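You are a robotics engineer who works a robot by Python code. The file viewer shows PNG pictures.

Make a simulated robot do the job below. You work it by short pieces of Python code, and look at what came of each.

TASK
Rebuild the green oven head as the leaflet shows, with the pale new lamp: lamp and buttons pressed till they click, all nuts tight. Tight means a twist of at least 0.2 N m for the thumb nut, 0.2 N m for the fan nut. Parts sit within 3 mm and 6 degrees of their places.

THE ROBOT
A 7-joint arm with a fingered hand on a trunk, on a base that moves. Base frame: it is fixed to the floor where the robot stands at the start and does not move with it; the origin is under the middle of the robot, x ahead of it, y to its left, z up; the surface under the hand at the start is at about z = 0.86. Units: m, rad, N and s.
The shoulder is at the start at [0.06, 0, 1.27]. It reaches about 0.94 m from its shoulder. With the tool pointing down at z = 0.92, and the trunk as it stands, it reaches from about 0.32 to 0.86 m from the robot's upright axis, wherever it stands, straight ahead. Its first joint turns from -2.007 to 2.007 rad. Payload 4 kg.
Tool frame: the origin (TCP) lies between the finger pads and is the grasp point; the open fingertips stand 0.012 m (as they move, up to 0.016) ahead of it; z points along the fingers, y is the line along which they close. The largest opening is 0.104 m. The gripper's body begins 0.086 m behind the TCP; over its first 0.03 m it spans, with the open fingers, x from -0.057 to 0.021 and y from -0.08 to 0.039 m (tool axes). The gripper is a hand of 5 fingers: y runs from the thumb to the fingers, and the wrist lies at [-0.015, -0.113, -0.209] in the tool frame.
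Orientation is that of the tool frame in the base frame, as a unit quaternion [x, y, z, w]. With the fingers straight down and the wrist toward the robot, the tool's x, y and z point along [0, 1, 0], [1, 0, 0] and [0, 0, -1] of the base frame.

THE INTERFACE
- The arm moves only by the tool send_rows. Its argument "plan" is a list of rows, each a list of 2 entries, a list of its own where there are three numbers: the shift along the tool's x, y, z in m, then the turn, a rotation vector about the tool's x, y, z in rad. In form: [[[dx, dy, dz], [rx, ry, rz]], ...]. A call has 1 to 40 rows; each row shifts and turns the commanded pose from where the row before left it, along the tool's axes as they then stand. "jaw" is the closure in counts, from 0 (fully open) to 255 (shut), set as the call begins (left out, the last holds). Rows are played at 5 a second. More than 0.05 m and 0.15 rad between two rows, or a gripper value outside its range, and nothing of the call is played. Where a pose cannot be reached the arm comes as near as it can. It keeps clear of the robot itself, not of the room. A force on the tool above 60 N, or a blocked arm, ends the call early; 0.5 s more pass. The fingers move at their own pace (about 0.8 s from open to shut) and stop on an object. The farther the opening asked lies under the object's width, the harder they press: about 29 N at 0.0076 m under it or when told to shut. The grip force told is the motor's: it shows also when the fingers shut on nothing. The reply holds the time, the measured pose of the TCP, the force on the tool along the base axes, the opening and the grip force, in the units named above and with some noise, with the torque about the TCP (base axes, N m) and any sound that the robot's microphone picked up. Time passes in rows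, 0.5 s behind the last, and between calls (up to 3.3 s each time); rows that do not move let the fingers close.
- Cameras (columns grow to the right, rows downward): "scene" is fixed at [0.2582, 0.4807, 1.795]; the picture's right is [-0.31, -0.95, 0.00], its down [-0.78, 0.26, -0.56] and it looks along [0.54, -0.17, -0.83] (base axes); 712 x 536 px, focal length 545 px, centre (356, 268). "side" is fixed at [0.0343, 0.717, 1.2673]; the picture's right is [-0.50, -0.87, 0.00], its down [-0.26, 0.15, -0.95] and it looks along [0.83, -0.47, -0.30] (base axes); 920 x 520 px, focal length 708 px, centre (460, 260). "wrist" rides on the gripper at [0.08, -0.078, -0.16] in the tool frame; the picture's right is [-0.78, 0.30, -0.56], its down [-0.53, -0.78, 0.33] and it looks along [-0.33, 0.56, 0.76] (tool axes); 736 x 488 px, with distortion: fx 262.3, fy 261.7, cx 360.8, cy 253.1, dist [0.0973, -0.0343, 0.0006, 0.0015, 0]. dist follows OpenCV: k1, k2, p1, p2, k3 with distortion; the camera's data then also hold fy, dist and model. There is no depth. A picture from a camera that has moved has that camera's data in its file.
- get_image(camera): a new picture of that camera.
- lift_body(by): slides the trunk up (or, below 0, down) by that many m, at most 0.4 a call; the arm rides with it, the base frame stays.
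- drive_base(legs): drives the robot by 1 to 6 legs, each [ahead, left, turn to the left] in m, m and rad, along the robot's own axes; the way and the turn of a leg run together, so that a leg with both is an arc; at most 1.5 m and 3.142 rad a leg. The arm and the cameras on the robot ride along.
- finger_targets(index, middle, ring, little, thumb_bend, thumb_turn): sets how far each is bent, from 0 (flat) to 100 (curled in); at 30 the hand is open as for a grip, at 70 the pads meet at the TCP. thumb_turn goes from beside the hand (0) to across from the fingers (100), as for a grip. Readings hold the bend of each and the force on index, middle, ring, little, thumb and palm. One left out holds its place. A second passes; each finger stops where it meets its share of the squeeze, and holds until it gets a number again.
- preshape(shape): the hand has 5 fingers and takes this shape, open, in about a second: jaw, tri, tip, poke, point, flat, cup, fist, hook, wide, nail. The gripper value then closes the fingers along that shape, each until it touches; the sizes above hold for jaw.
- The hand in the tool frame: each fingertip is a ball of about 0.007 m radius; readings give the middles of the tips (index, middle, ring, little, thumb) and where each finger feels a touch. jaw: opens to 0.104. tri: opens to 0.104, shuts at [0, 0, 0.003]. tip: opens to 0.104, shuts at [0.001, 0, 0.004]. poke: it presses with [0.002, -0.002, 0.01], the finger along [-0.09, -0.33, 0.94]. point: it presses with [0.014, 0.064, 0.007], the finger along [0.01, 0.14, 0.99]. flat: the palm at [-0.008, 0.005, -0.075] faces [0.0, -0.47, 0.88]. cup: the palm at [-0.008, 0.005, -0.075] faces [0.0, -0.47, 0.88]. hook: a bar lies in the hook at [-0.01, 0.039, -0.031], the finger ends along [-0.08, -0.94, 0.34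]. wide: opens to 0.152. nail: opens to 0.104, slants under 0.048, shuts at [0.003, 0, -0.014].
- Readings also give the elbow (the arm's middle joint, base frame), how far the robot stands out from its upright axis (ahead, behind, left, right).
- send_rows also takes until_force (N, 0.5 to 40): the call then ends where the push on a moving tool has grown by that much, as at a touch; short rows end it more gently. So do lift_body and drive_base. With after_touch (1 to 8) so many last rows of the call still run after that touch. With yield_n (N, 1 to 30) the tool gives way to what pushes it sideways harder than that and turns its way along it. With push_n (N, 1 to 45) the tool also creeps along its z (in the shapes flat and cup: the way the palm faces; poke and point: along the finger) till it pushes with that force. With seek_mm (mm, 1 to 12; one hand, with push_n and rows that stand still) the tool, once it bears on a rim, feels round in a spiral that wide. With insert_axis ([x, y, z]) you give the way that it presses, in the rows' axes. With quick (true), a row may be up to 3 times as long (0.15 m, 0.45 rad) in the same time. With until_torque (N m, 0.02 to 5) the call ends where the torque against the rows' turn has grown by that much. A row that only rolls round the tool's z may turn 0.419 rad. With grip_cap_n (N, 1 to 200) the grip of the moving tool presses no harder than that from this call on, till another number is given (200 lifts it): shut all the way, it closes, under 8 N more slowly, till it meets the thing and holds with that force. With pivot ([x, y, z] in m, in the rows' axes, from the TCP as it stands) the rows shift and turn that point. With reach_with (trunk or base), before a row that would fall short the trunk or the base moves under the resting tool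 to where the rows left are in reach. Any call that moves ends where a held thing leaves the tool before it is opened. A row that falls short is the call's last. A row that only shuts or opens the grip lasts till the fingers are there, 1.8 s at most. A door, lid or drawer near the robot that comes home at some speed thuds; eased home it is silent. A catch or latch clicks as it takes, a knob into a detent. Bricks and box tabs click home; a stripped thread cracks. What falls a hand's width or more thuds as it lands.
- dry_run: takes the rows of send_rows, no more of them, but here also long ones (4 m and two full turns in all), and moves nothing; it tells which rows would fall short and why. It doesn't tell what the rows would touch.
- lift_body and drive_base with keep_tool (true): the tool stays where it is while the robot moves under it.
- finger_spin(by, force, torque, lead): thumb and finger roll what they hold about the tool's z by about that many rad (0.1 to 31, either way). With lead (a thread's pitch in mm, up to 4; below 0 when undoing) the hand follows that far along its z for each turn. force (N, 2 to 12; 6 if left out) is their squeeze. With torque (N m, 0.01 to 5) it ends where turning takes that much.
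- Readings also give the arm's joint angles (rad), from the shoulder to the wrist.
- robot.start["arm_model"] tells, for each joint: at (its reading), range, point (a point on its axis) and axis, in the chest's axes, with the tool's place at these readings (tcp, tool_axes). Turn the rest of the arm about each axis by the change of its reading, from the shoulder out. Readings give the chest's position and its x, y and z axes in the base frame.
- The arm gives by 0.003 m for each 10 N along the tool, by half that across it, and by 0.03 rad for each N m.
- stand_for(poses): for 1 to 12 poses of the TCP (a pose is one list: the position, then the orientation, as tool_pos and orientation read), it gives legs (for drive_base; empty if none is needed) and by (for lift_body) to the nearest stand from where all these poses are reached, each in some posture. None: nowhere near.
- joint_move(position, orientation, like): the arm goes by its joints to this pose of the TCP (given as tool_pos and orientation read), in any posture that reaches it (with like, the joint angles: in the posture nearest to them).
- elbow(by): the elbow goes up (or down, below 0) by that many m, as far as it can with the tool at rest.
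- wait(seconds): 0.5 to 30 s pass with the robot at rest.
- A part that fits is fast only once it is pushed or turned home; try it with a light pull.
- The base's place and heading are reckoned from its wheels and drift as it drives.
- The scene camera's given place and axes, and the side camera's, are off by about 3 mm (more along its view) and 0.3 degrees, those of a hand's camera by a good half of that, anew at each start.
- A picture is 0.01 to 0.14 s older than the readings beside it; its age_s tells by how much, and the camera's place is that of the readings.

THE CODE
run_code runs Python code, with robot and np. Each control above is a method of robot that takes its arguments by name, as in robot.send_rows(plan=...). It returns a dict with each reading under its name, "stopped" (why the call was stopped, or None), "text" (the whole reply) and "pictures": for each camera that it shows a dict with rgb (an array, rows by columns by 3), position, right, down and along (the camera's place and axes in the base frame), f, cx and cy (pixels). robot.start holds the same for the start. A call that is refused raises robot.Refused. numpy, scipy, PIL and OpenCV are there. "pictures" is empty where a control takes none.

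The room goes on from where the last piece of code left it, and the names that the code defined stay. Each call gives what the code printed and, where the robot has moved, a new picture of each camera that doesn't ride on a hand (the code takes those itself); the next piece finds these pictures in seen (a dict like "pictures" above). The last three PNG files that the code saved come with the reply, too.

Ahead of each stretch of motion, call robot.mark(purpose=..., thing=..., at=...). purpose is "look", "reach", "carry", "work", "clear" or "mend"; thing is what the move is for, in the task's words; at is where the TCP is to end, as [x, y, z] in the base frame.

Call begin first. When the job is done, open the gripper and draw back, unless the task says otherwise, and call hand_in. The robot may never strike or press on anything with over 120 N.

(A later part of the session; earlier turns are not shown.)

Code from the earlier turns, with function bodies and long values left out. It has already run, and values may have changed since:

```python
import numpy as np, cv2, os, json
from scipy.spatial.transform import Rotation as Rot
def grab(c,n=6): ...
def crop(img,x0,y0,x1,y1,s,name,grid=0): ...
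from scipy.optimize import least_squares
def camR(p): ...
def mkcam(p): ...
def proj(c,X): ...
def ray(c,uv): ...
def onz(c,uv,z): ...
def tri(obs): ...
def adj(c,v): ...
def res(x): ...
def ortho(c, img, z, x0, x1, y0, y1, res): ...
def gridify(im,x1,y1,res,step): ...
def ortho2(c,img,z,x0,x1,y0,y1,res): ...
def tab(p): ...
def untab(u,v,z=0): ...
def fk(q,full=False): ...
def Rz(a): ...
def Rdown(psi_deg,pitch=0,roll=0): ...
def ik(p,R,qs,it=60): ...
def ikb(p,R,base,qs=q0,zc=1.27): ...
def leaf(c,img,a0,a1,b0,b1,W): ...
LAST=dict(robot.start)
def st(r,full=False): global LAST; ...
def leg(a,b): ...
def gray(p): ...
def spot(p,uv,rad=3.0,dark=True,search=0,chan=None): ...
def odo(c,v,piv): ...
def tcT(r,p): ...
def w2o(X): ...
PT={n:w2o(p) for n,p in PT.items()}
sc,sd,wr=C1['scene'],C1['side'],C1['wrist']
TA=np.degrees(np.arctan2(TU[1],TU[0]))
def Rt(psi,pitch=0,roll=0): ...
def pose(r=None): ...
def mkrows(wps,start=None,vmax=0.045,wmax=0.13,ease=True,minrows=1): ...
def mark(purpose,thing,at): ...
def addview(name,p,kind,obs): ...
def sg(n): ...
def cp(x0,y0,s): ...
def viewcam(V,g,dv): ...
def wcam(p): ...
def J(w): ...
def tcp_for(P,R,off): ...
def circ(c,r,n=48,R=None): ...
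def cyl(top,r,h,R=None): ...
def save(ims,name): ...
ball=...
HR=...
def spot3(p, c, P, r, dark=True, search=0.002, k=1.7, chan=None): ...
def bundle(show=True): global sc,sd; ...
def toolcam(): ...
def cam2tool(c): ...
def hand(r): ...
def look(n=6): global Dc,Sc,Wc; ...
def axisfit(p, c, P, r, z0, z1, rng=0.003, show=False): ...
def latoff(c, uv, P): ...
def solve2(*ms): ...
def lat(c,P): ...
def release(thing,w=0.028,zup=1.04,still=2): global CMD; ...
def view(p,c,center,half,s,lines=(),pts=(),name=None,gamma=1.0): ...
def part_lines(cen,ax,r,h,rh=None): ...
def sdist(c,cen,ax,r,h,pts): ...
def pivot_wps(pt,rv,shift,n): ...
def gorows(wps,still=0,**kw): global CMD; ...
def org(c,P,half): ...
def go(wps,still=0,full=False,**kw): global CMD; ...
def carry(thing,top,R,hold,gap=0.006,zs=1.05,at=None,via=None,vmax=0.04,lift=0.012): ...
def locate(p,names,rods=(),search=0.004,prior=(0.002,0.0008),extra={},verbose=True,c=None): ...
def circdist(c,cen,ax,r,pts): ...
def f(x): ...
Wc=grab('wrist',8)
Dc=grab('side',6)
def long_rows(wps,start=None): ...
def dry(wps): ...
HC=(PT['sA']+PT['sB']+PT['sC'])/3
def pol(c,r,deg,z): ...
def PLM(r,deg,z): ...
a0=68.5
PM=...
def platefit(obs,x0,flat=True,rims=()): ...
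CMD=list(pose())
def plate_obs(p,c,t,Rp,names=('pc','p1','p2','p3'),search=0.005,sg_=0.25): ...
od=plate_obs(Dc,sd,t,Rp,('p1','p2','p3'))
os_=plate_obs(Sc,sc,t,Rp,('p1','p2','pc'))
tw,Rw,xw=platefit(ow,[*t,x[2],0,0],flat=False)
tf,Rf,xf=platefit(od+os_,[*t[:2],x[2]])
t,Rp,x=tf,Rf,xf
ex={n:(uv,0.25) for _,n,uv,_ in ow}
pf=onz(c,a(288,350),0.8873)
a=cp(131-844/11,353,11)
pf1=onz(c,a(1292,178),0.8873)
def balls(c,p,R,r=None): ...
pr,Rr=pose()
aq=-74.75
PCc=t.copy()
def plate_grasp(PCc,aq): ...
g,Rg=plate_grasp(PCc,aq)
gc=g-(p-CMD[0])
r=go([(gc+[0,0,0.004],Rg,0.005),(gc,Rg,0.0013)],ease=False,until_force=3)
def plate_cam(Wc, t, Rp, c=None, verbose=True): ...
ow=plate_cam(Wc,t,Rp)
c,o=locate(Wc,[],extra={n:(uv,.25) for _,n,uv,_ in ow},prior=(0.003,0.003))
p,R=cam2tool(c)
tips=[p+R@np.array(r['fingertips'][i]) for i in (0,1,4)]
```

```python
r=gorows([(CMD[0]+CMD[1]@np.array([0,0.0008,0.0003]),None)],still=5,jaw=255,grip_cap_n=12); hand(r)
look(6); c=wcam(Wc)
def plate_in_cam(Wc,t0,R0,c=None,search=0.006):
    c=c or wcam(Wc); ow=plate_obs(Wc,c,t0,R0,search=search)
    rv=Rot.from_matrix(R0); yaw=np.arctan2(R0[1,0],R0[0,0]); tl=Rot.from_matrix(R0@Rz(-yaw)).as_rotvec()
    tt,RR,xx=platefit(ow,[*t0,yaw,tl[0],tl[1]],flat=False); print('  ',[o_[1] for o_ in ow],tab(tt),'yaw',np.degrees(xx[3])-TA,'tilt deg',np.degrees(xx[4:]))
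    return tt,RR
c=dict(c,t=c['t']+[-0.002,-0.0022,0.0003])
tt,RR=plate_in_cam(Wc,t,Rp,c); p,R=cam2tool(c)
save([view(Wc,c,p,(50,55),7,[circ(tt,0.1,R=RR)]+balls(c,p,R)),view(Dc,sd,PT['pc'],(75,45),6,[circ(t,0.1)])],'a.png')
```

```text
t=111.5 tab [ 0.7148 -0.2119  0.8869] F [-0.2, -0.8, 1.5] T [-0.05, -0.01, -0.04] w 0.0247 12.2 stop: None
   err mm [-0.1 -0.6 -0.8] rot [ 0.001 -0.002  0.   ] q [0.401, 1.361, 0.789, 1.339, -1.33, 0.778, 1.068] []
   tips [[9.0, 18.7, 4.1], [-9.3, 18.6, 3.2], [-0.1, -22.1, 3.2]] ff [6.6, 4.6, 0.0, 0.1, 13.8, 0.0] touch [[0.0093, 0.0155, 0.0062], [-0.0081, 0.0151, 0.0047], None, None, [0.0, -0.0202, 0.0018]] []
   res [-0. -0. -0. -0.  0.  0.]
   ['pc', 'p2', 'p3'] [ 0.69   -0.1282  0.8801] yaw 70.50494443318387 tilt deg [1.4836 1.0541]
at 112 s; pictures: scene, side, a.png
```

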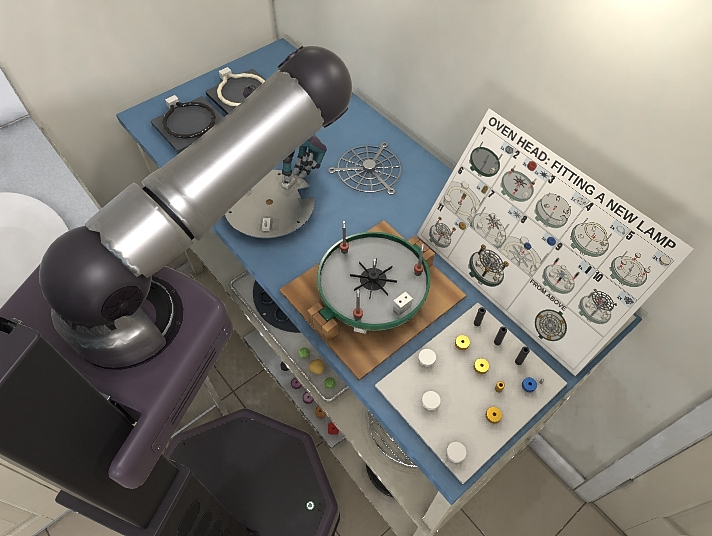

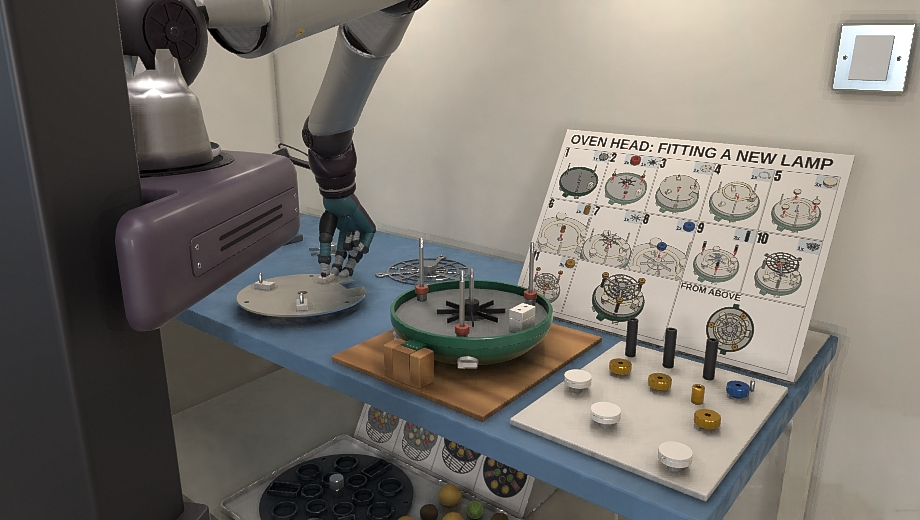

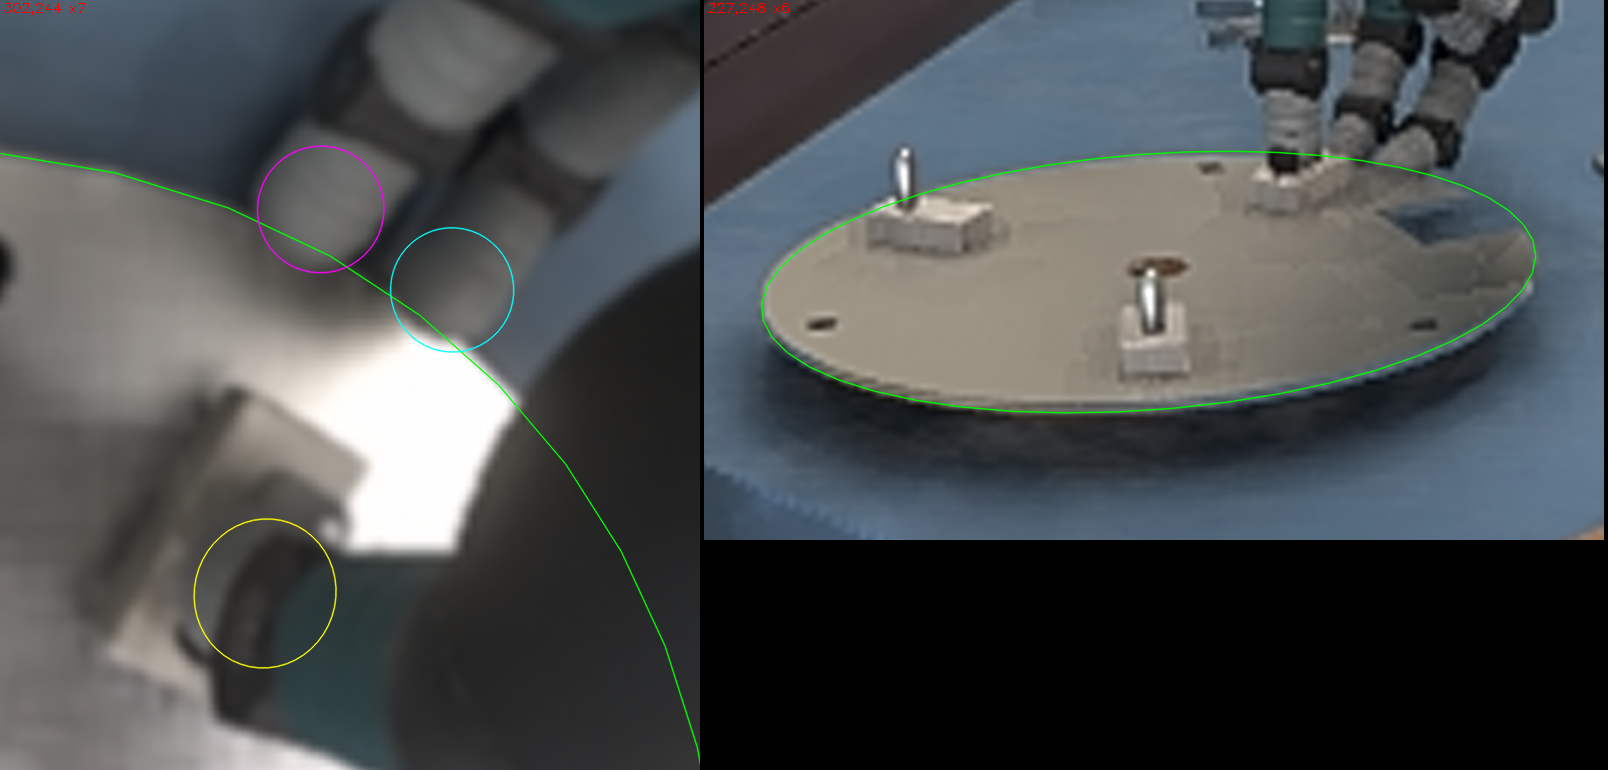

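```python
mark('carry','reflector plate',pol(HC,0.085,-145,0.947))
p_before=CMD[0].copy()
r=go([(CMD[0]+[0,0,0.010],None,0.0035)],ease=False,still=3); hand(r); print(r.get('mean force'))
look(6); c=wcam(Wc); c=dict(c,t=c['t']+[-0.002,-0.0022,0.0003])
try: tt2,RR2=plate_in_cam(Wc,tt+[0,0,0.01],RR,c,search=0.008)
except Exception as ex_: print(ex_); tt2,RR2=tt,RR
p,R=cam2tool(c)
save([view(Wc,c,p,(50,55),7,[circ(tt2,0.1,R=RR2)]+balls(c,p,R)),view(Dc,sd,PT['pc'],(75,45),6,[circ(tt2,0.1,R=RR2)])],'a.png')
```

```text
t=112.9 tab [ 0.7158 -0.212   0.8982] F [0.3, -0.6, -2.8] T [-0.21, -0.12, 0.0] w 0.0248 12.4 stop: None
   rows 3 err mm [ 0.9 -0.3  0.5] rot [ 0.001 -0.004  0.002] q [0.408, 1.342, 0.796, 1.351, -1.316, 0.785, 1.061] []
   tips [[9.0, 18.7, 4.1], [-9.1, 20.1, 3.2], [1.0, -22.0, 2.6]] ff [7.4, 5.3, 0.0, 0.1, 13.1, 0.0] touch [[0.0087, 0.0153, 0.0055], [-0.0078, 0.0149, 0.0052], None, None, [0.0013, -0.0197, -0.0016]] []
[0.3, -0.08, -2.44]
   res [-0. -0. -0.  0.]
   ['pc', 'p3'] [ 0.6883 -0.1285  0.8877] yaw 71.43016177681088 tilt deg [1.4484 0.9541]
at 113 s; pictures: scene, side, a.png
```

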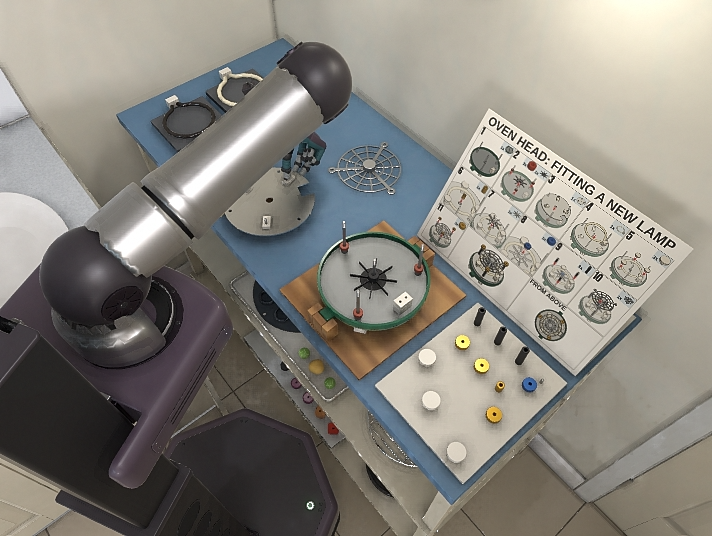

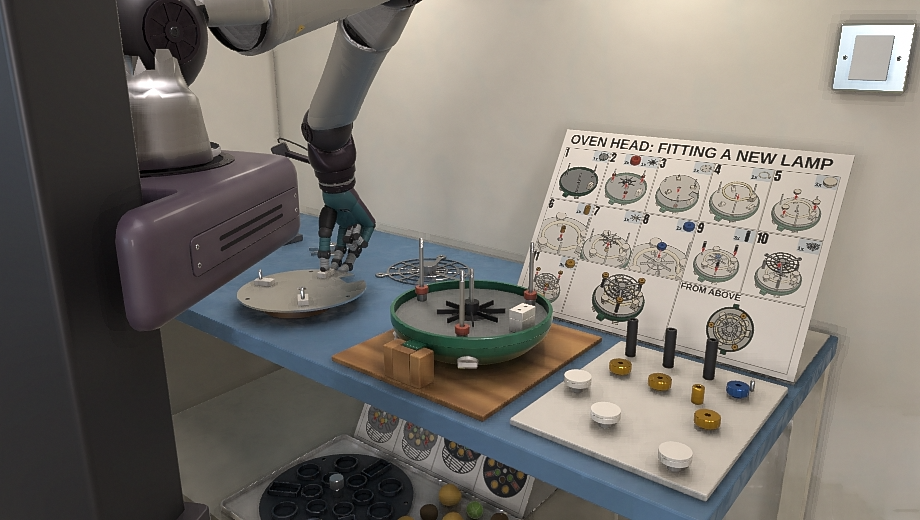

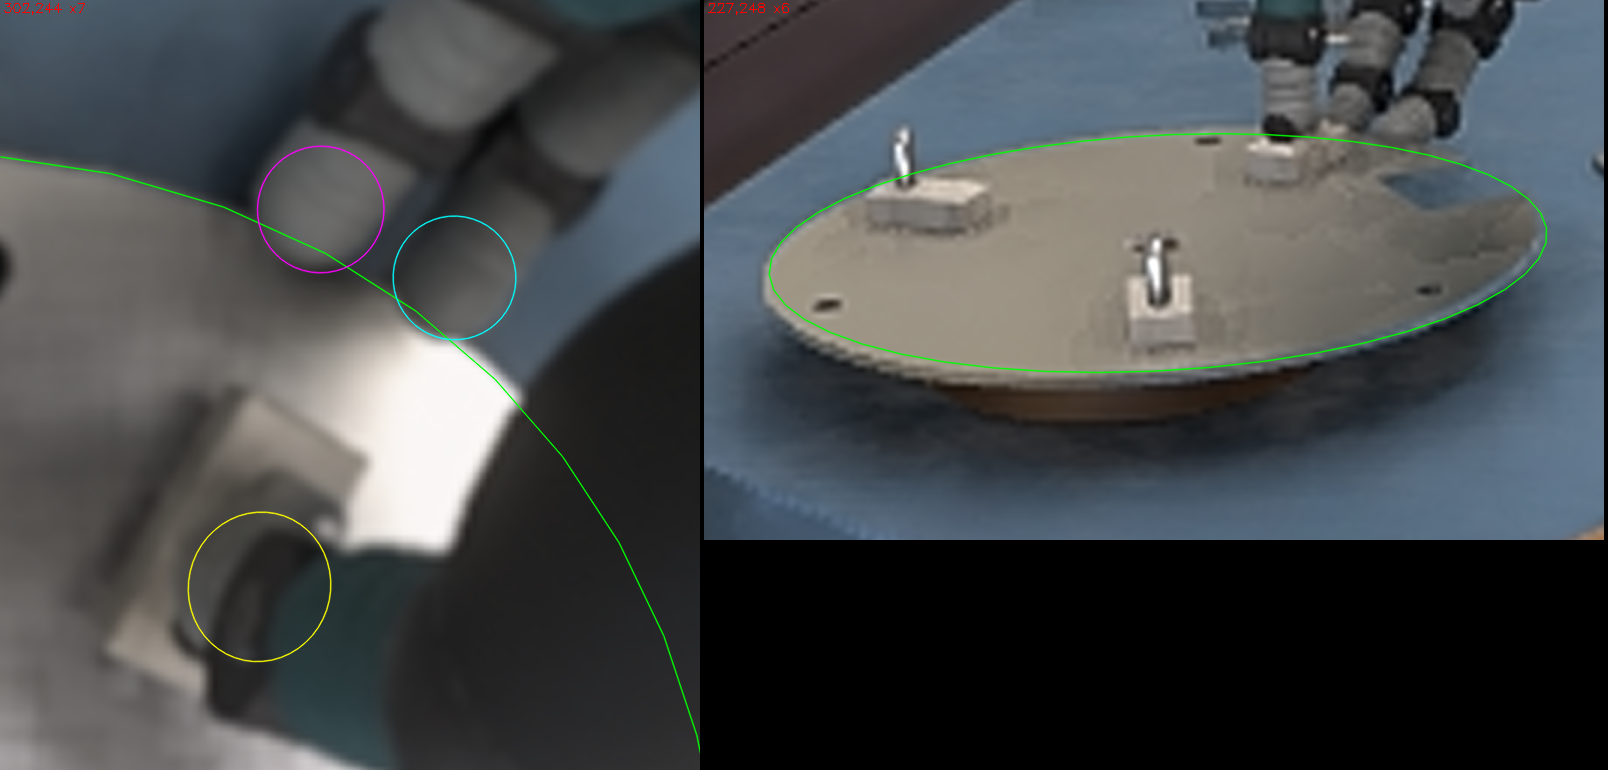

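```python
def edgepts(p,c,curve,nrm_px=5,minc=10):
    uv=proj(c,curve); tn=np.gradient(uv,axis=0); tn/=np.linalg.norm(tn,axis=1,keepdims=True); n=np.stack([tn[:,1],-tn[:,0]],1)
    s=np.arange(-nrm_px,nrm_px+.01,0.1); G=uv[:,None,:]+s[None,:,None]*n[:,None,:]-0.5
    H_,W_=p['f32'].shape[:2]; ok=(G.min((1,2))>1)&(G[...,0].max(1)<W_-2)&(G[...,1].max(1)<H_-2)
    im=cv2.remap(p['f32'],G[...,0].astype(np.float32),G[...,1].astype(np.float32),cv2.INTER_CUBIC)
    g=cv2.GaussianBlur(np.linalg.norm(np.gradient(im,axis=1),axis=2)*10,(9,1),0); i=g.argmax(1); ok&=(g.max(1)>minc)&(i>2)&(i<len(s)-3)
    return (uv+s[i][:,None]*n)[ok]
def arc(t,Rp,r,d0,d1,n=30,z=0): 
    a=np.radians(np.linspace(d0,d1,n)); return t+np.stack([r*np.cos(a),r*np.sin(a),0*a+z],1)@Rp.T
def plate_full(Wc,c,t0,R0,Dc=None,show='a.png'):
    tt,RR=t0,R0
    for it in range(3):
        ow=plate_obs(Wc,c,tt,RR,search=0.005 if it==0 else 0.002); rims=[(c,edgepts(Wc,c,arc(tt,RR,0.1,232,345,24),6 if it==0 else 3),0.5)]
        od=plate_obs(Dc,sd,tt,RR,('p1','p2','p3'),search=0.006 if it==0 else 0.003,sg_=0.3) if Dc else []
        yaw=np.arctan2(RR[1,0],RR[0,0]); tl=Rot.from_matrix(RR@Rz(-yaw)).as_rotvec()
        import io,contextlib
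        with contextlib.redirect_stdout(io.StringIO()) if it<2 else contextlib.nullcontext():
            tt,RR,xx=platefit(ow+od,[*tt,yaw,tl[0],tl[1]],flat=False,rims=rims)
    print('  ',[o_[1] for o_ in ow+od],tab(tt),'yaw',np.degrees(xx[3])-TA,'tilt deg',np.degrees(xx[4:]))
    if show: view(Wc,c,(290,340),(220,148),3,[circ(tt,0.1,R=RR)],[o_[2] for o_ in ow]+list(rims[0][1]),show)
    return tt,RR
tt2,RR2=plate_full(Wc,c,tt2+[0.001,0.001,0],Rz(np.radians(71.2+TA)))
p,R=cam2tool(c); PIN=(R.T@(tt2-p),R.T@RR2); print(PIN)
save([view(Dc,sd,PT['pc'],(75,45),8,[circ(tt2,0.1,R=RR2)],[tt2+RR2@PM[n] for n in PM])],'b.png')
```

```text
res [ 0.   0.   0.  -0.   0.   0.2 -0.  -0.8  0.5  0.4 -0.2  0.2  0.6 -1.   0.7 -0.8 -0.3 -0.3  0.3 -0.5  0.6  0.9 -1.4  0.4  0.3 -0.1  0.3 -0.2 -0.8  0.5]
   ['pc', 'p2', 'p3'] [ 0.6883 -0.1285  0.8876] yaw 71.48655326505713 tilt deg [-0.0757  1.3928]
(array([-0.0006, -0.0762,  0.0456]), array([[ 0.5582, -0.8294,  0.0217],
       [-0.7531, -0.5175, -0.4062],
       [ 0.3481,  0.2104, -0.9135]]))
at 113 s; pictures: a.png, b.png
```

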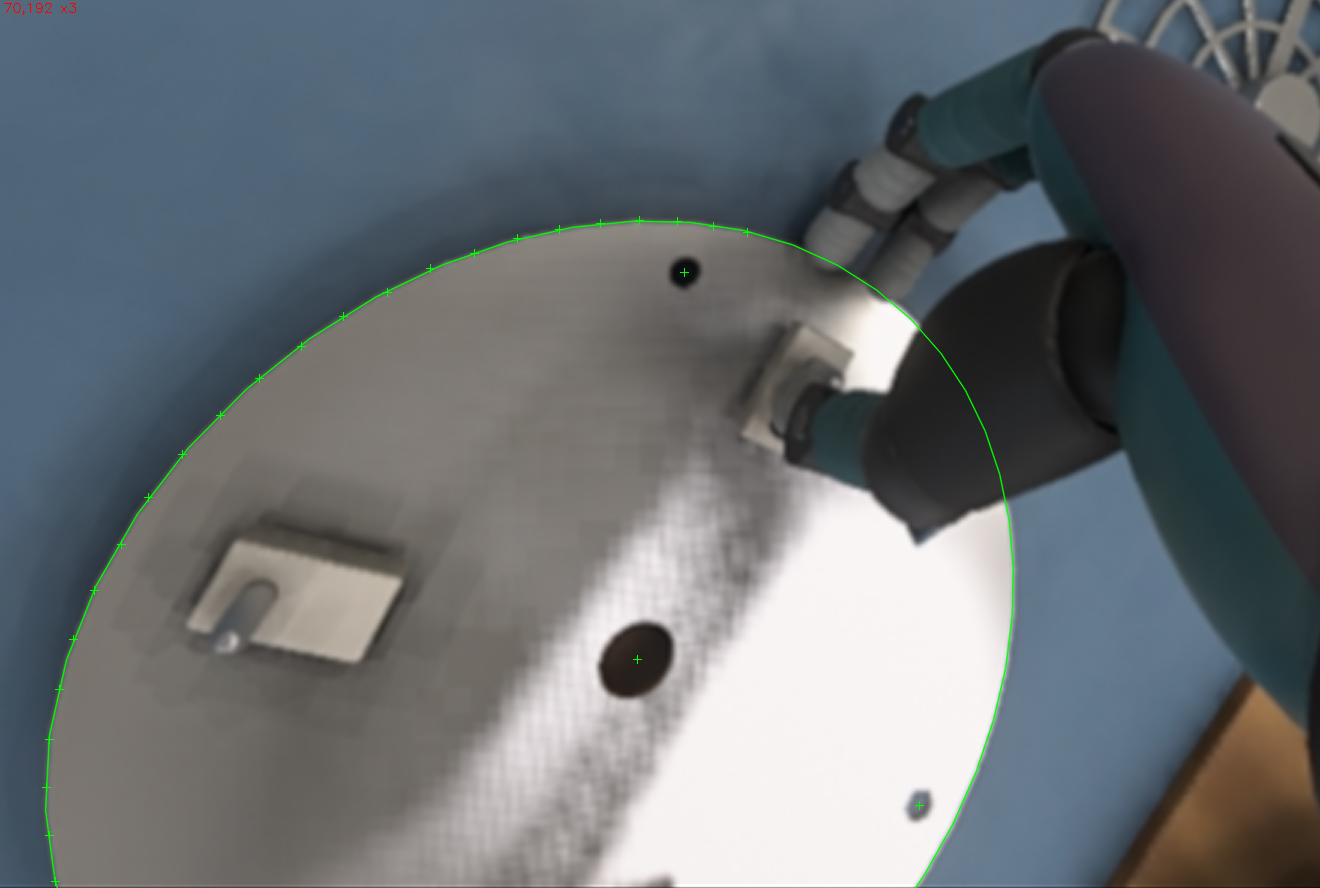

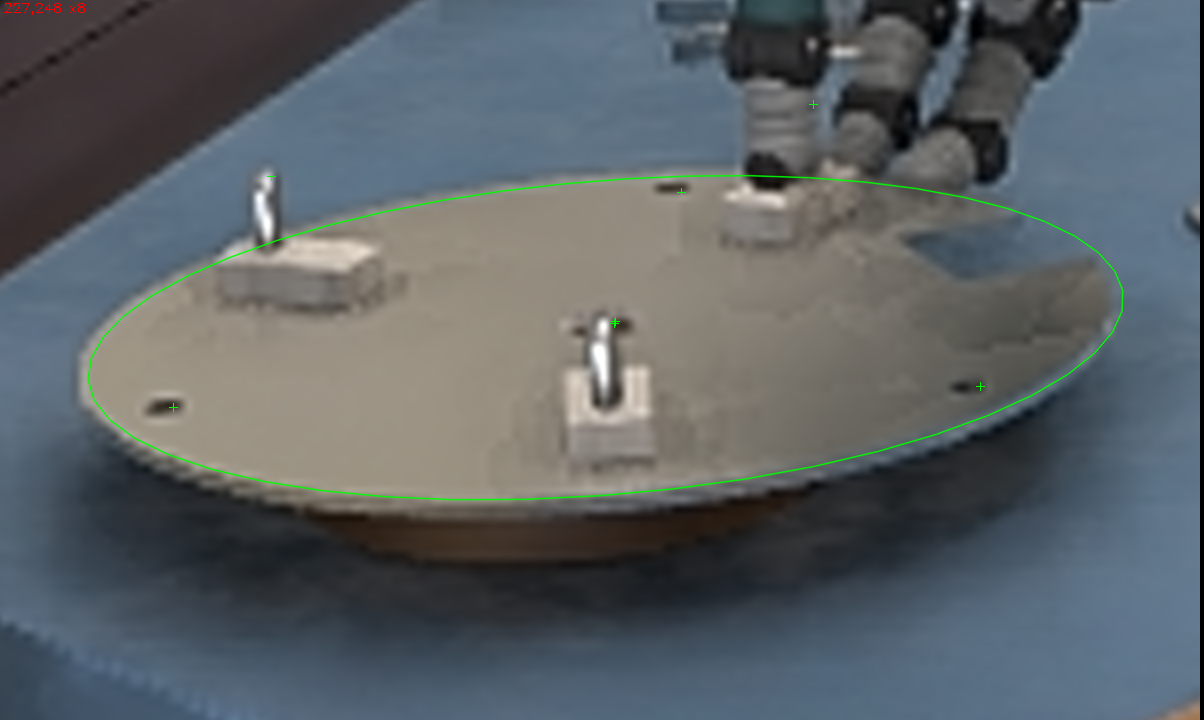

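```python
def obj2tool(t,R,IN): Rt_=R@IN[1].T; return t-Rt_@IN[0],Rt_
def smooth_path(keys,n):
    # keys: list of (time, vector); monotone smooth interpolation with eased ends
    from scipy.interpolate import PchipInterpolator
    T=np.array([k[0] for k in keys],float); V=np.array([k[1] for k in keys],float)
    T=np.r_[T[0]-1,T,T[-1]+1]; V=np.vstack([V[0],V,V[-1]])
    return PchipInterpolator(T,V)(np.linspace(T[1],T[-2],n+1)[1:])
t0=CMD[0]+CMD[1]@PIN[0]; R0=CMD[1]@PIN[1]; y0=np.arctan2(R0[1,0],R0[0,0]); tl=Rot.from_matrix(R0@Rz(-y0)).as_rotvec()
YP=np.radians(TA-0.37); t1=HC*[1,1,0]+[0,0,1.0166]
mid=t0*0.85+t1*0.15
keys=[(0,[*t0,y0,tl[0],tl[1]]),(7,[t0[0],t0[1],0.985,y0-0.05,0,0]),(11,[mid[0],mid[1],1.035,y0-0.25,0,0]),(25,[t1[0],t1[1],1.036,YP,0,0]),(30,[*t1,YP,0,0])]
wps=[obj2tool(v[:3],Rot.from_rotvec([v[4],v[5],0]).as_matrix()@Rz(v[3]),PIN) for v in smooth_path(keys,30)]
# clearance of the plate's rim from stud A while it is below the stud tops
print([ (round(float(np.linalg.norm((v[:2]-PT['sA'][:2]))-0.1),3),round(float(v[2]),3)) for v in smooth_path(keys,30)[5:16]])
rows=long_rows(wps); print(max(np.linalg.norm(r_[0]) for r_ in rows),max(np.linalg.norm(r_[1]) for r_ in rows))
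ok=robot.dry_run(plan=rows)['text']; print(ok[:60])
if ok.startswith('every row'):
    r=gorows(wps,still=2); hand(r)
look(8); c=wcam(Wc)
view(Wc,c,(368,244),(368,244),2,[],[PT[n] for n in ['sA','sB','sC','shaft','g1','g3','b3','tray4']],'a.png')
save([view(Dc,sd,HC,(110,60),7,[circ(t1,0.1)])],'b.png')
```

```text
[(0.13, 0.97), (0.13, 0.985), (0.125, 1.0), (0.113, 1.016), (0.098, 1.03), (0.082, 1.035), (0.066, 1.035), (0.047, 1.035), (0.024, 1.035), (0.0, 1.036), (-0.025, 1.036)]
0.033616924624170305 0.0960527710034856
every row is in reach
fingertips at the last pose, as now be
t=120.3 tab [ 0.3017 -0.2041  1.024 ] F [0.9, 0.4, -2.3] T [-0.21, 0.13, 0.03] w 0.0241 12.3 stop: None
   err mm [-0.3  0.7 -3.4] rot [-0.002 -0.004  0.   ] q [1.272, 0.826, 0.707, 1.801, -1.047, 0.733, 1.527] []
   tips [[9.0, 18.7, 4.1], [-9.9, 19.2, 4.8], [1.0, -20.7, 2.6]] ff [6.9, 5.9, 0.1, 0.0, 12.6, 0.0] touch [[0.0072, 0.015, 0.0054], [-0.0084, 0.0144, 0.0047], None, None, [0.0006, -0.0185, -0.0036]] []
at 120 s; pictures: scene, side, a.png, b.png
```

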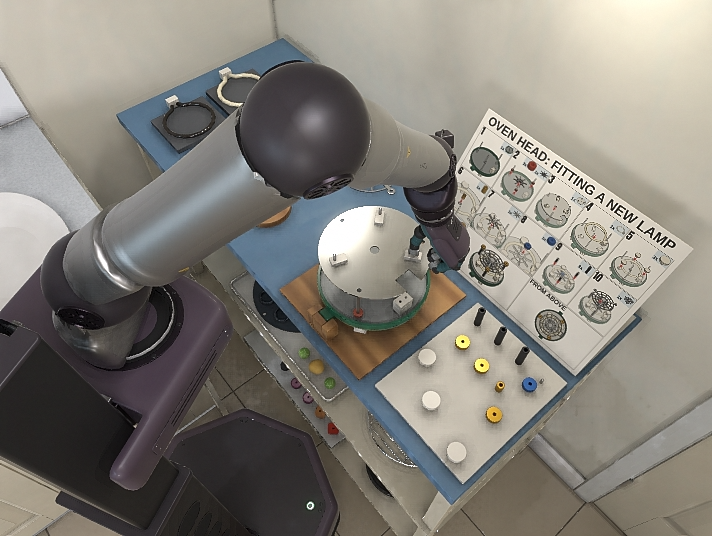

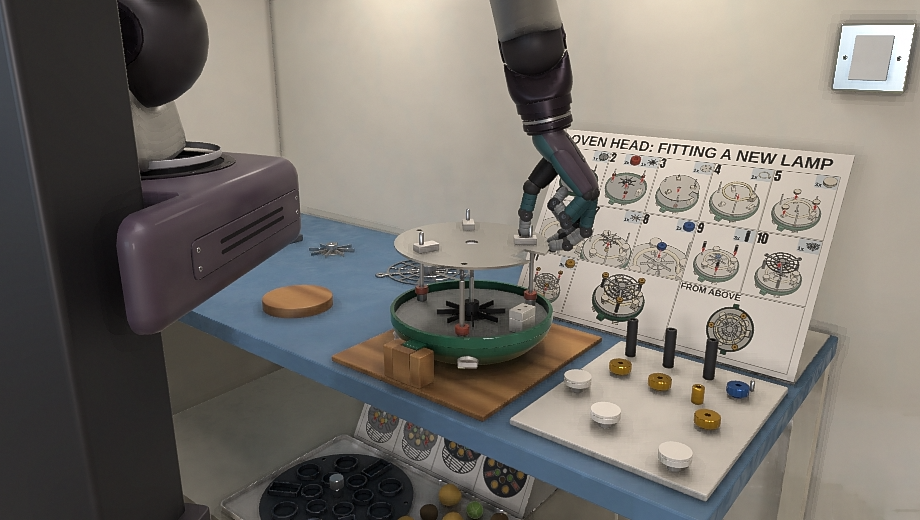

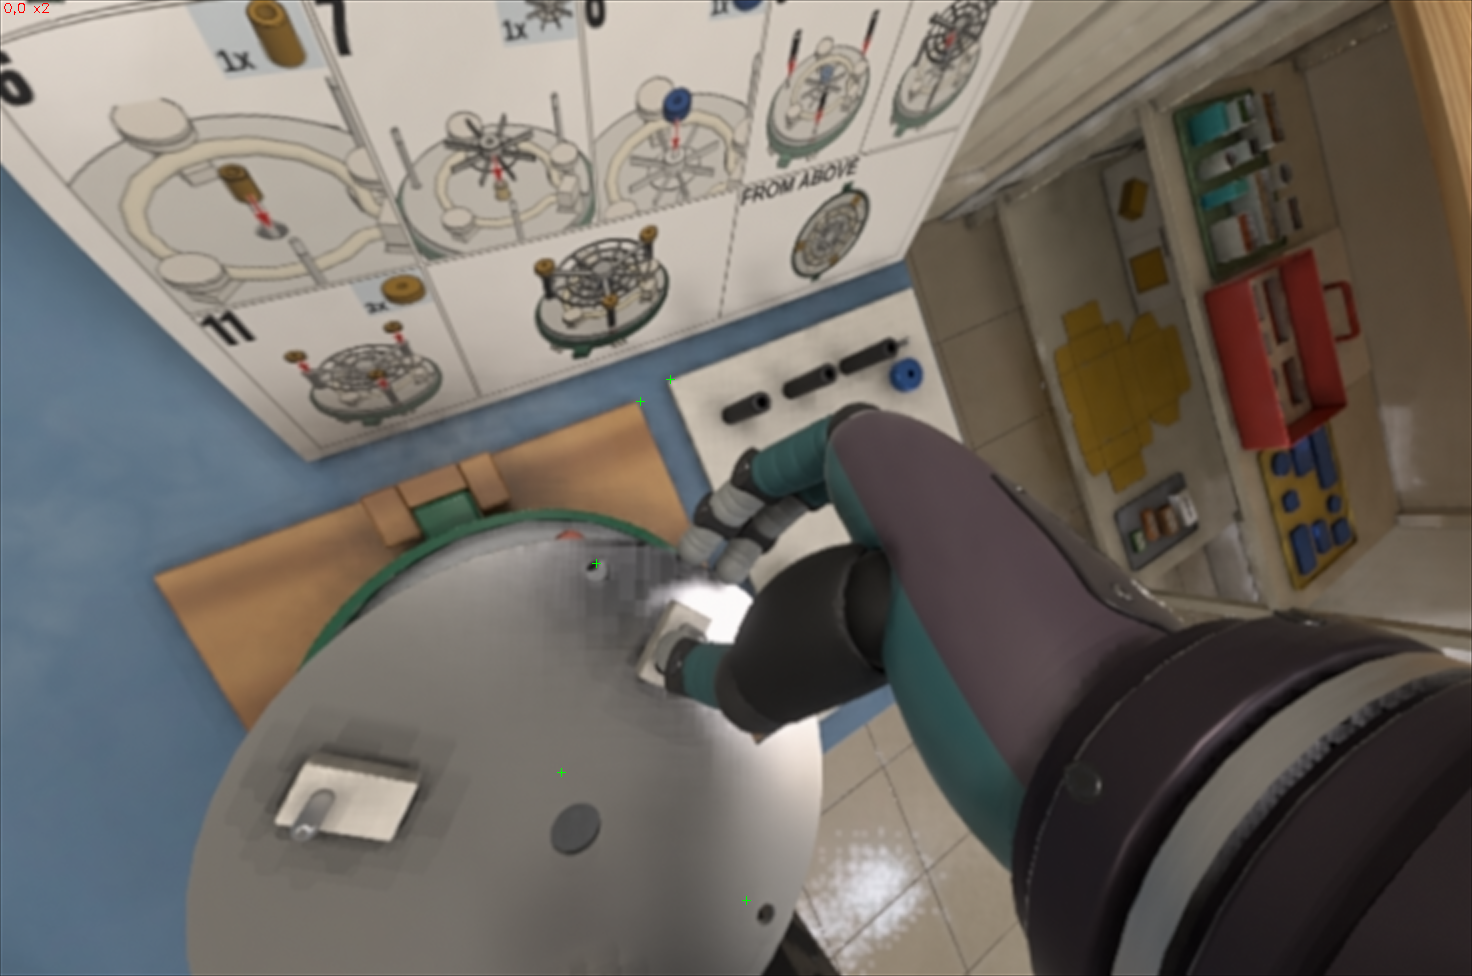

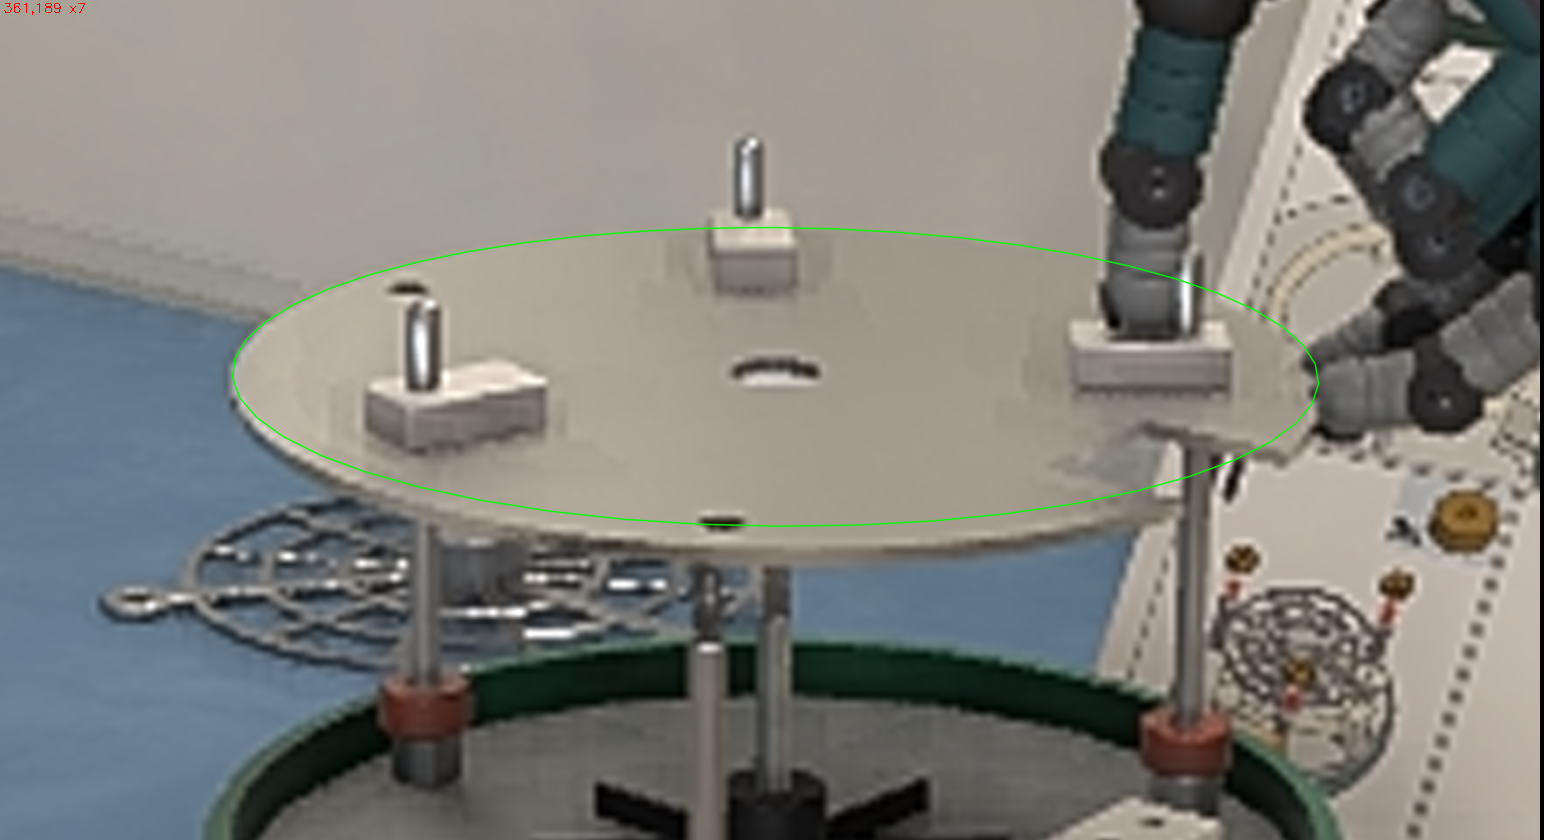

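```python
save([view(Sc,sc,t1,(70,60),10,[circ(t1,0.1)],[t1+Rz(YP)@PM[n] for n in PM])],'a.png'); print(org(sc,t1,(70,60)))
save([view(Wc,c,np.array([597,570])/2,(16,16),14,gamma=.7),view(Wc,c,np.array([575,828])/2,(20,20),11,gamma=.7),view(Wc,c,np.array([765,914])/2,(16,16),14,gamma=.7)],'b.png')
```

```text
(305, 187)
at 120 s; pictures: a.png, b.png
```

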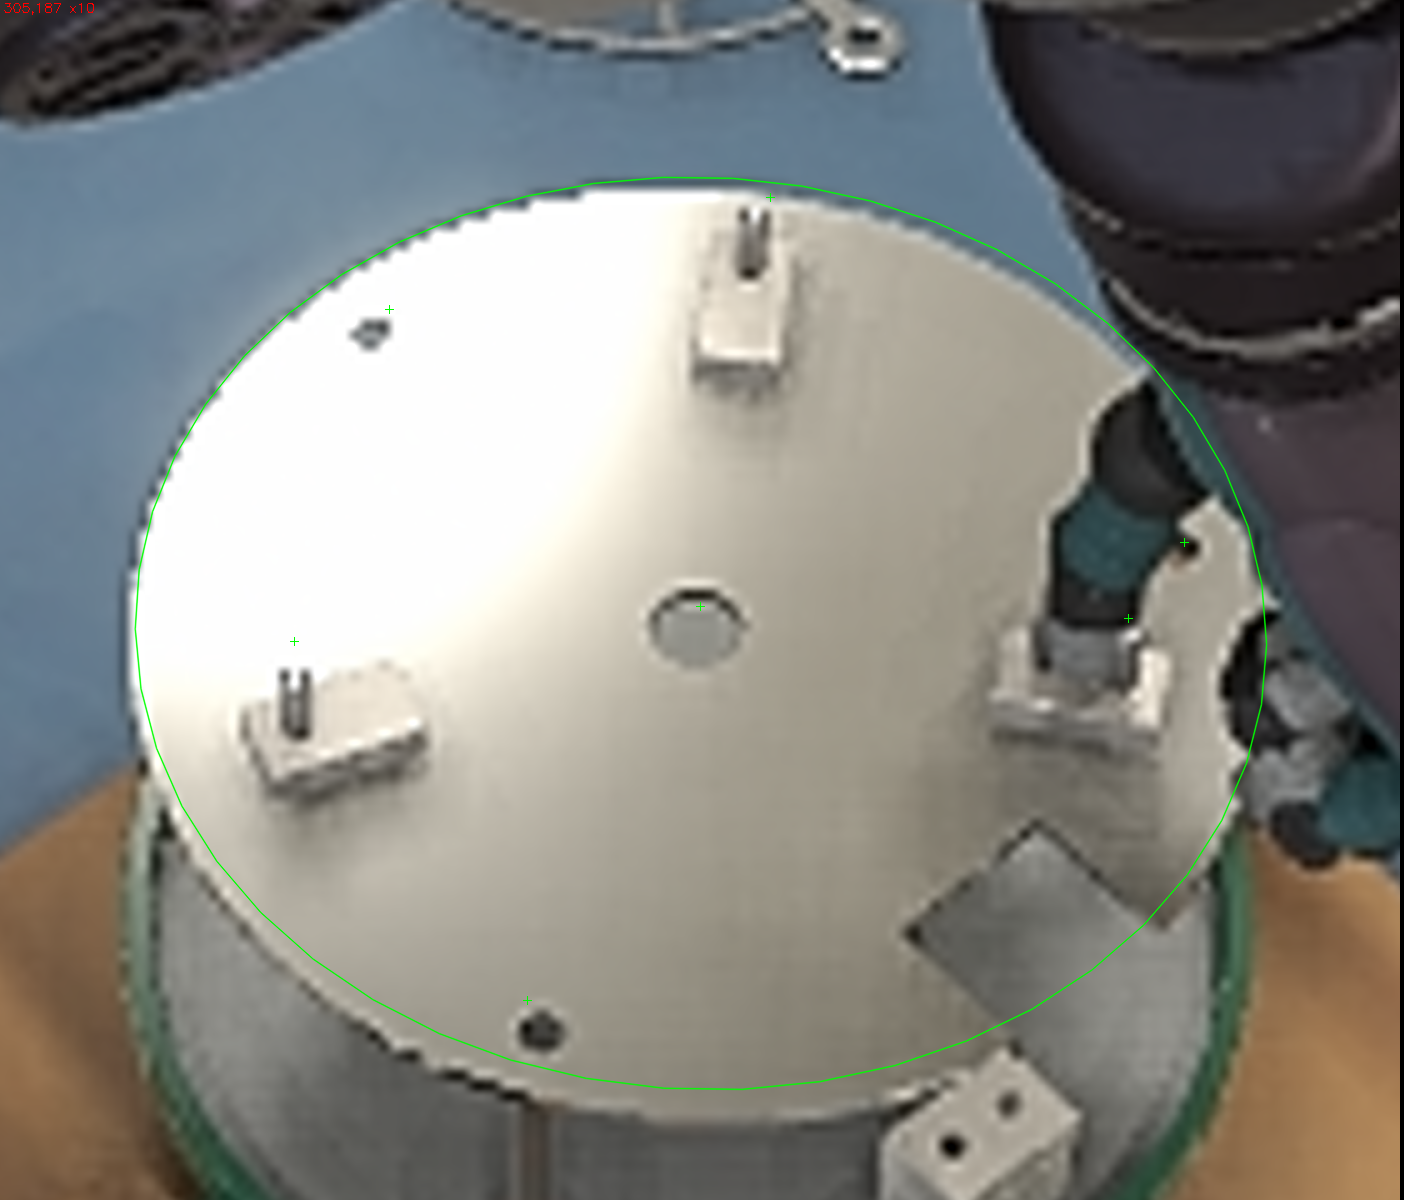

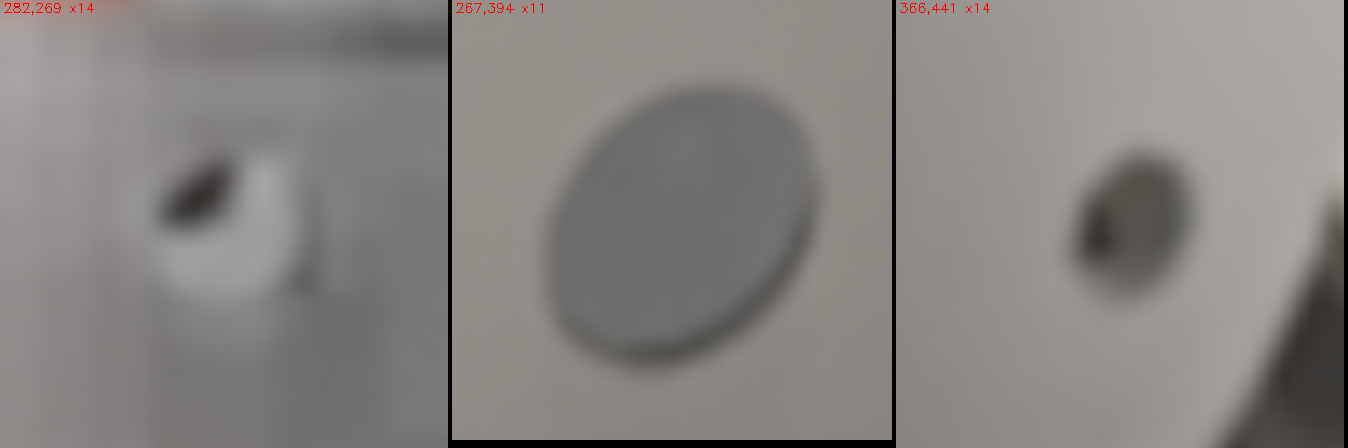

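```python
def joint_fit(model,obsW,obsF,land,x0,cw,rimsF=(),rimsW=(),rimfun=None,prior=(0.003,0.002)):
    def T(x): return x[:3],Rot.from_rotvec([x[4],x[5],0]).as_matrix()@Rz(x[3])
    def f(x):
        t,R=T(x); c=adj(cw,x[6:])
        r=[(proj(c,t+R@model[n])-uv)/s_ for n,uv,s_ in obsW]+[(proj(cc,t+R@model[n])-uv)/s_ for cc,n,uv,s_ in obsF]+[(proj(c,PT[n])-uv)/s_ for n,(uv,s_) in land.items()]
        r+=[rimfun(cc,t,R,pts)/s_ for cc,pts,s_ in rimsF]+[rimfun(c,t,R,pts)/s_ for pts,s_ in rimsW]
        return np.r_[np.concatenate(r),x[6:9]/prior[0],x[9:]/prior[1]]
    s=least_squares(f,np.r_[x0,np.zeros(6)],x_scale=[1e-3]*3+[1e-2]*3+[1e-3]*6,loss='soft_l1',f_scale=2)
    print('   res',np.round(s.fun,1),'cam',s.x[6:]); sdv=np.sqrt(np.diag(np.linalg.inv(s.jac.T@s.jac)))[:6]; print('   sd',sdv)
    return (*T(s.x),adj(cw,s.x[6:]),s.x[:6])
prim=lambda c,t,R,pts: sdist(c,t-R[:,2]*0.00125,R[:,2],0.1,0.0025,pts)
aS=cp(305,187,10); aD=cp(361,189,7)
obsF=[(sc,'p1',aS(371,332),.25),(sc,'p2',aS(541,1031),.25),(sc,'p3',aS(1183,548),.4),(sc,'pc',aS(697,627),.25),(sd,'p1',aD(407,289),.25),(sd,'p2',aD(721,522),.25),(sd,'pc',aD(777,372),.25),(sd,'q1',aD(749,136),.5),(sd,'q3',aD(425,299),.5)]
obsW=[('p3',cp(282,269,14)(237,228),.4),('pc',cp(267,394,11)(230,228),.25),('p2',cp(366,441,14)(237,226),.3)]
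c=wcam(Wc); _,land=locate(Wc,['blue'],verbose=False); land.update({'tube1':(spot(Wc,np.array([761,402])/2,3),.4),'tube2':(spot(Wc,np.array([828,373])/2,3),.4),'tube3':(spot(Wc,np.array([889,348])/2,3),.4),'b3':(np.array([639,402])/2,.9),'tray4':(np.array([668,379])/2,.9)})
tp,Rp,c,xp=joint_fit(PM,obsW,obsF,land,[*t1,YP,0,0],c)
def report(tp,Rp):
    print('centre off',(tp-HC)*1e3,'yaw off deg',np.degrees(np.arctan2(Rp[1,0],Rp[0,0])-YP),'tilt',np.degrees(np.arccos(Rp[2,2])))
    for h,s_ in [('p1','sA'),('p2','sC'),('p3','sB')]: print(h,np.round((tp+Rp@PM[h]-PT[s_])*1e3,1))
report(tp,Rp)
p,R=cam2tool(c); PIN2=(R.T@(tp-p),R.T@Rp); print('true-cmd',p-CMD[0],Rot.from_matrix(R@CMD[1].T).as_rotvec(),'in-hand change',PIN2[0]-PIN[0],np.degrees(Rot.from_matrix(PIN2[1]@PIN[1].T).as_rotvec()))
```

```text
res [-0.4  0.6  0.4 -0.6 -0.1  0.5  0.2 -0.1  0.2  0.3 -1.4 -0.3 -0.  -0.3  1.  -0.4  0.5  0.2 -0.9 -0.7 -0.1  1.1 -0.1  0.8 -0.   0.3 -0.5 -0.7  0.1 -0.4  0.7
 -0.  -0.6  0.3  0.2  0.5  0.2  0.7  0.1 -0.5 -0.1  0. ] cam [ 0.0007  0.002   0.0002 -0.0009 -0.0003  0.    ]
   sd [0.0003 0.0002 0.0003 0.0017 0.0051 0.0028]
centre off [-3.3667  1.7894 11.7735] yaw off deg 2.1484628123536162 tilt 1.0671000125337538
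p1 [-5.1  4.9 13.6]
p2 [-4.9 -0.7 10. ]
p3 [-0.1  1.2 11.7]
true-cmd [ 0.     -0.0004 -0.0015] [-0.0015 -0.0037 -0.0023] in-hand change [-0.0043 -0.0003 -0.0009] [ 0.4614 -0.245  -2.3688]
at 120 s; pictures: none, as the robot has not moved
```

```python
def servo(t_now,R_now,t_des,R_des):
    Q=R_des@R_now.T; pt,Rt_=cam2tool(c); pn=t_des+Q@(pt-t_now)
    return CMD[0]+(pn-pt),Q@CMD[1]
tD=HC*[1,1,0]+[0,0,1.0095]; RD=Rz(YP)
pn,Rn=servo(tp,Rp,tD,RD)
r=go([(pn,Rn,0.0025)],ease=False,minrows=3,until_force=3); hand(r)
def plate_measure(tg,Rg_,PINg):
    global c
    look(8); c=wcam(Wc); _,land=locate(Wc,['blue','tube1','tube2'],verbose=False)
    p,R=cam2tool(c); tw,Rw=p+R@PINg[0],R@PINg[1]
    oS=plate_obs(Sc,sc,tg,Rg_,('p1','p2'),search=0.004); oD=plate_obs(Dc,sd,tg,Rg_,('p1','p2'),search=0.006)
    oW=[(n,uv,.35) for _,n,uv,_ in plate_obs(Wc,c,tw,Rw,('pc','p2'),search=0.004)]
    rS=edgepts(Sc,sc,arc(tg,Rg_,0.1,-70,110,30),3); rD=edgepts(Dc,sd,arc(tg,Rg_,0.1,-60,40,16),2.5,4); rW=edgepts(Wc,c,arc(tw,Rw,0.1,290,335,10),4)
    print([o_[1] for o_ in oS+oD],[o_[0] for o_ in oW],list(land))
    tp,Rp,c,xp=joint_fit(PM,oW,oS+oD,land,[*tg,np.arctan2(Rg_[1,0],Rg_[0,0]),0,0],c,rimsF=[(sc,rS,0.6),(sd,rD,0.7)],rimsW=[(rW,0.6)],rimfun=prim)
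    report(tp,Rp); p,R=cam2tool(c); IN=(R.T@(tp-p),R.T@Rp)
    print('true-cmd',p-CMD[0],'in-hand change',IN[0]-PINg[0],np.degrees(Rot.from_matrix(IN[1]@PINg[1].T).as_rotvec()))
    pts=[tp+Rp@PM[n] for n in ['p1','p2','p3','pc']]
    save([view(Sc,sc,tp,(65,55),6,[circ(tp,0.1,R=Rp)],pts),view(Wc,c,(330,370),(90,110),3.5,[circ(q,0.0036) for q in pts],[PT[n] for n in ['sB','sC']])],'a.png')
    save([view(Dc,sd,tp,(90,35),8,[circ(tp,0.1,R=Rp)],pts)],'b.png')
    return tp,Rp,IN
tp,Rp,PIN3=plate_measure(tD,RD,PIN2)
```

```text
t=121.4 tab [ 0.3023 -0.2039  1.0207] F [-0.1, -0.7, -3.7] T [-0.18, 0.14, -0.01] w 0.0241 12.3 stop: None
   rows 3 err mm [-0.6  1.2 -0.9] rot [ 0.004 -0.004  0.004] q [1.239, 0.831, 0.681, 1.796, -1.056, 0.747, 1.578] []
   tips [[9.0, 18.7, 4.1], [-9.9, 19.2, 4.8], [1.0, -20.7, 2.6]] ff [6.8, 5.9, 0.1, 0.0, 12.6, 0.1] touch [[0.008, 0.0153, 0.0064], [-0.0081, 0.0149, 0.0053], None, None, [0.0002, -0.0182, -0.003]] []
['p1', 'p2', 'p1', 'p2'] ['pc', 'p2'] ['blue', 'tube1', 'tube2']
   res [ 0.4 -1.   0.   0.4 -0.6 -0.4  0.6 -1.1 -0.8  0.7 -0.5  0.2  2.4  0.6 -2.8  1.2 -0.5 -5.3 -0.2 -0.2  0.  -0.4 -0.  -0.5 -0.1  0.1 -0.3  0.6 -0.2 -0.3  0.1
 -0.  -0.2  0.7  0.3  0.9  0.5  0.5  0.2  1.   0.9  0.2  1.2 -0.1 -0.3 -0.  -0.2 -0.6  0.6 -1.3  0.2  0.2  0.  -0.4 -0.1 -0.1 -0.  -0.1 -0.1  1.   0.3 -0.
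  0.   0.5  0.1 -0.1  0.5 -0.5 -1.   0.8  0.6 -1.6  0.4 -0.2  0.3] cam [ 0.0024  0.0018 -0.0048  0.0007 -0.0003  0.0005]
   sd [0.0003 0.0002 0.0003 0.0021 0.0055 0.0027]
centre off [-0.4596  1.4076  4.6022] yaw off deg 0.290092991773775 tilt 0.4555478780196667
p1 [-1.1  1.9  5.6]
p2 [-0.3  1.1  4.4]
p3 [0.  1.2 3.8]
true-cmd [ 0.0002  0.0006 -0.002 ] in-hand change [0.     0.0002 0.0003] [0.4473 0.2695 0.0634]
at 121 s; pictures: scene, side, a.png, b.png
```

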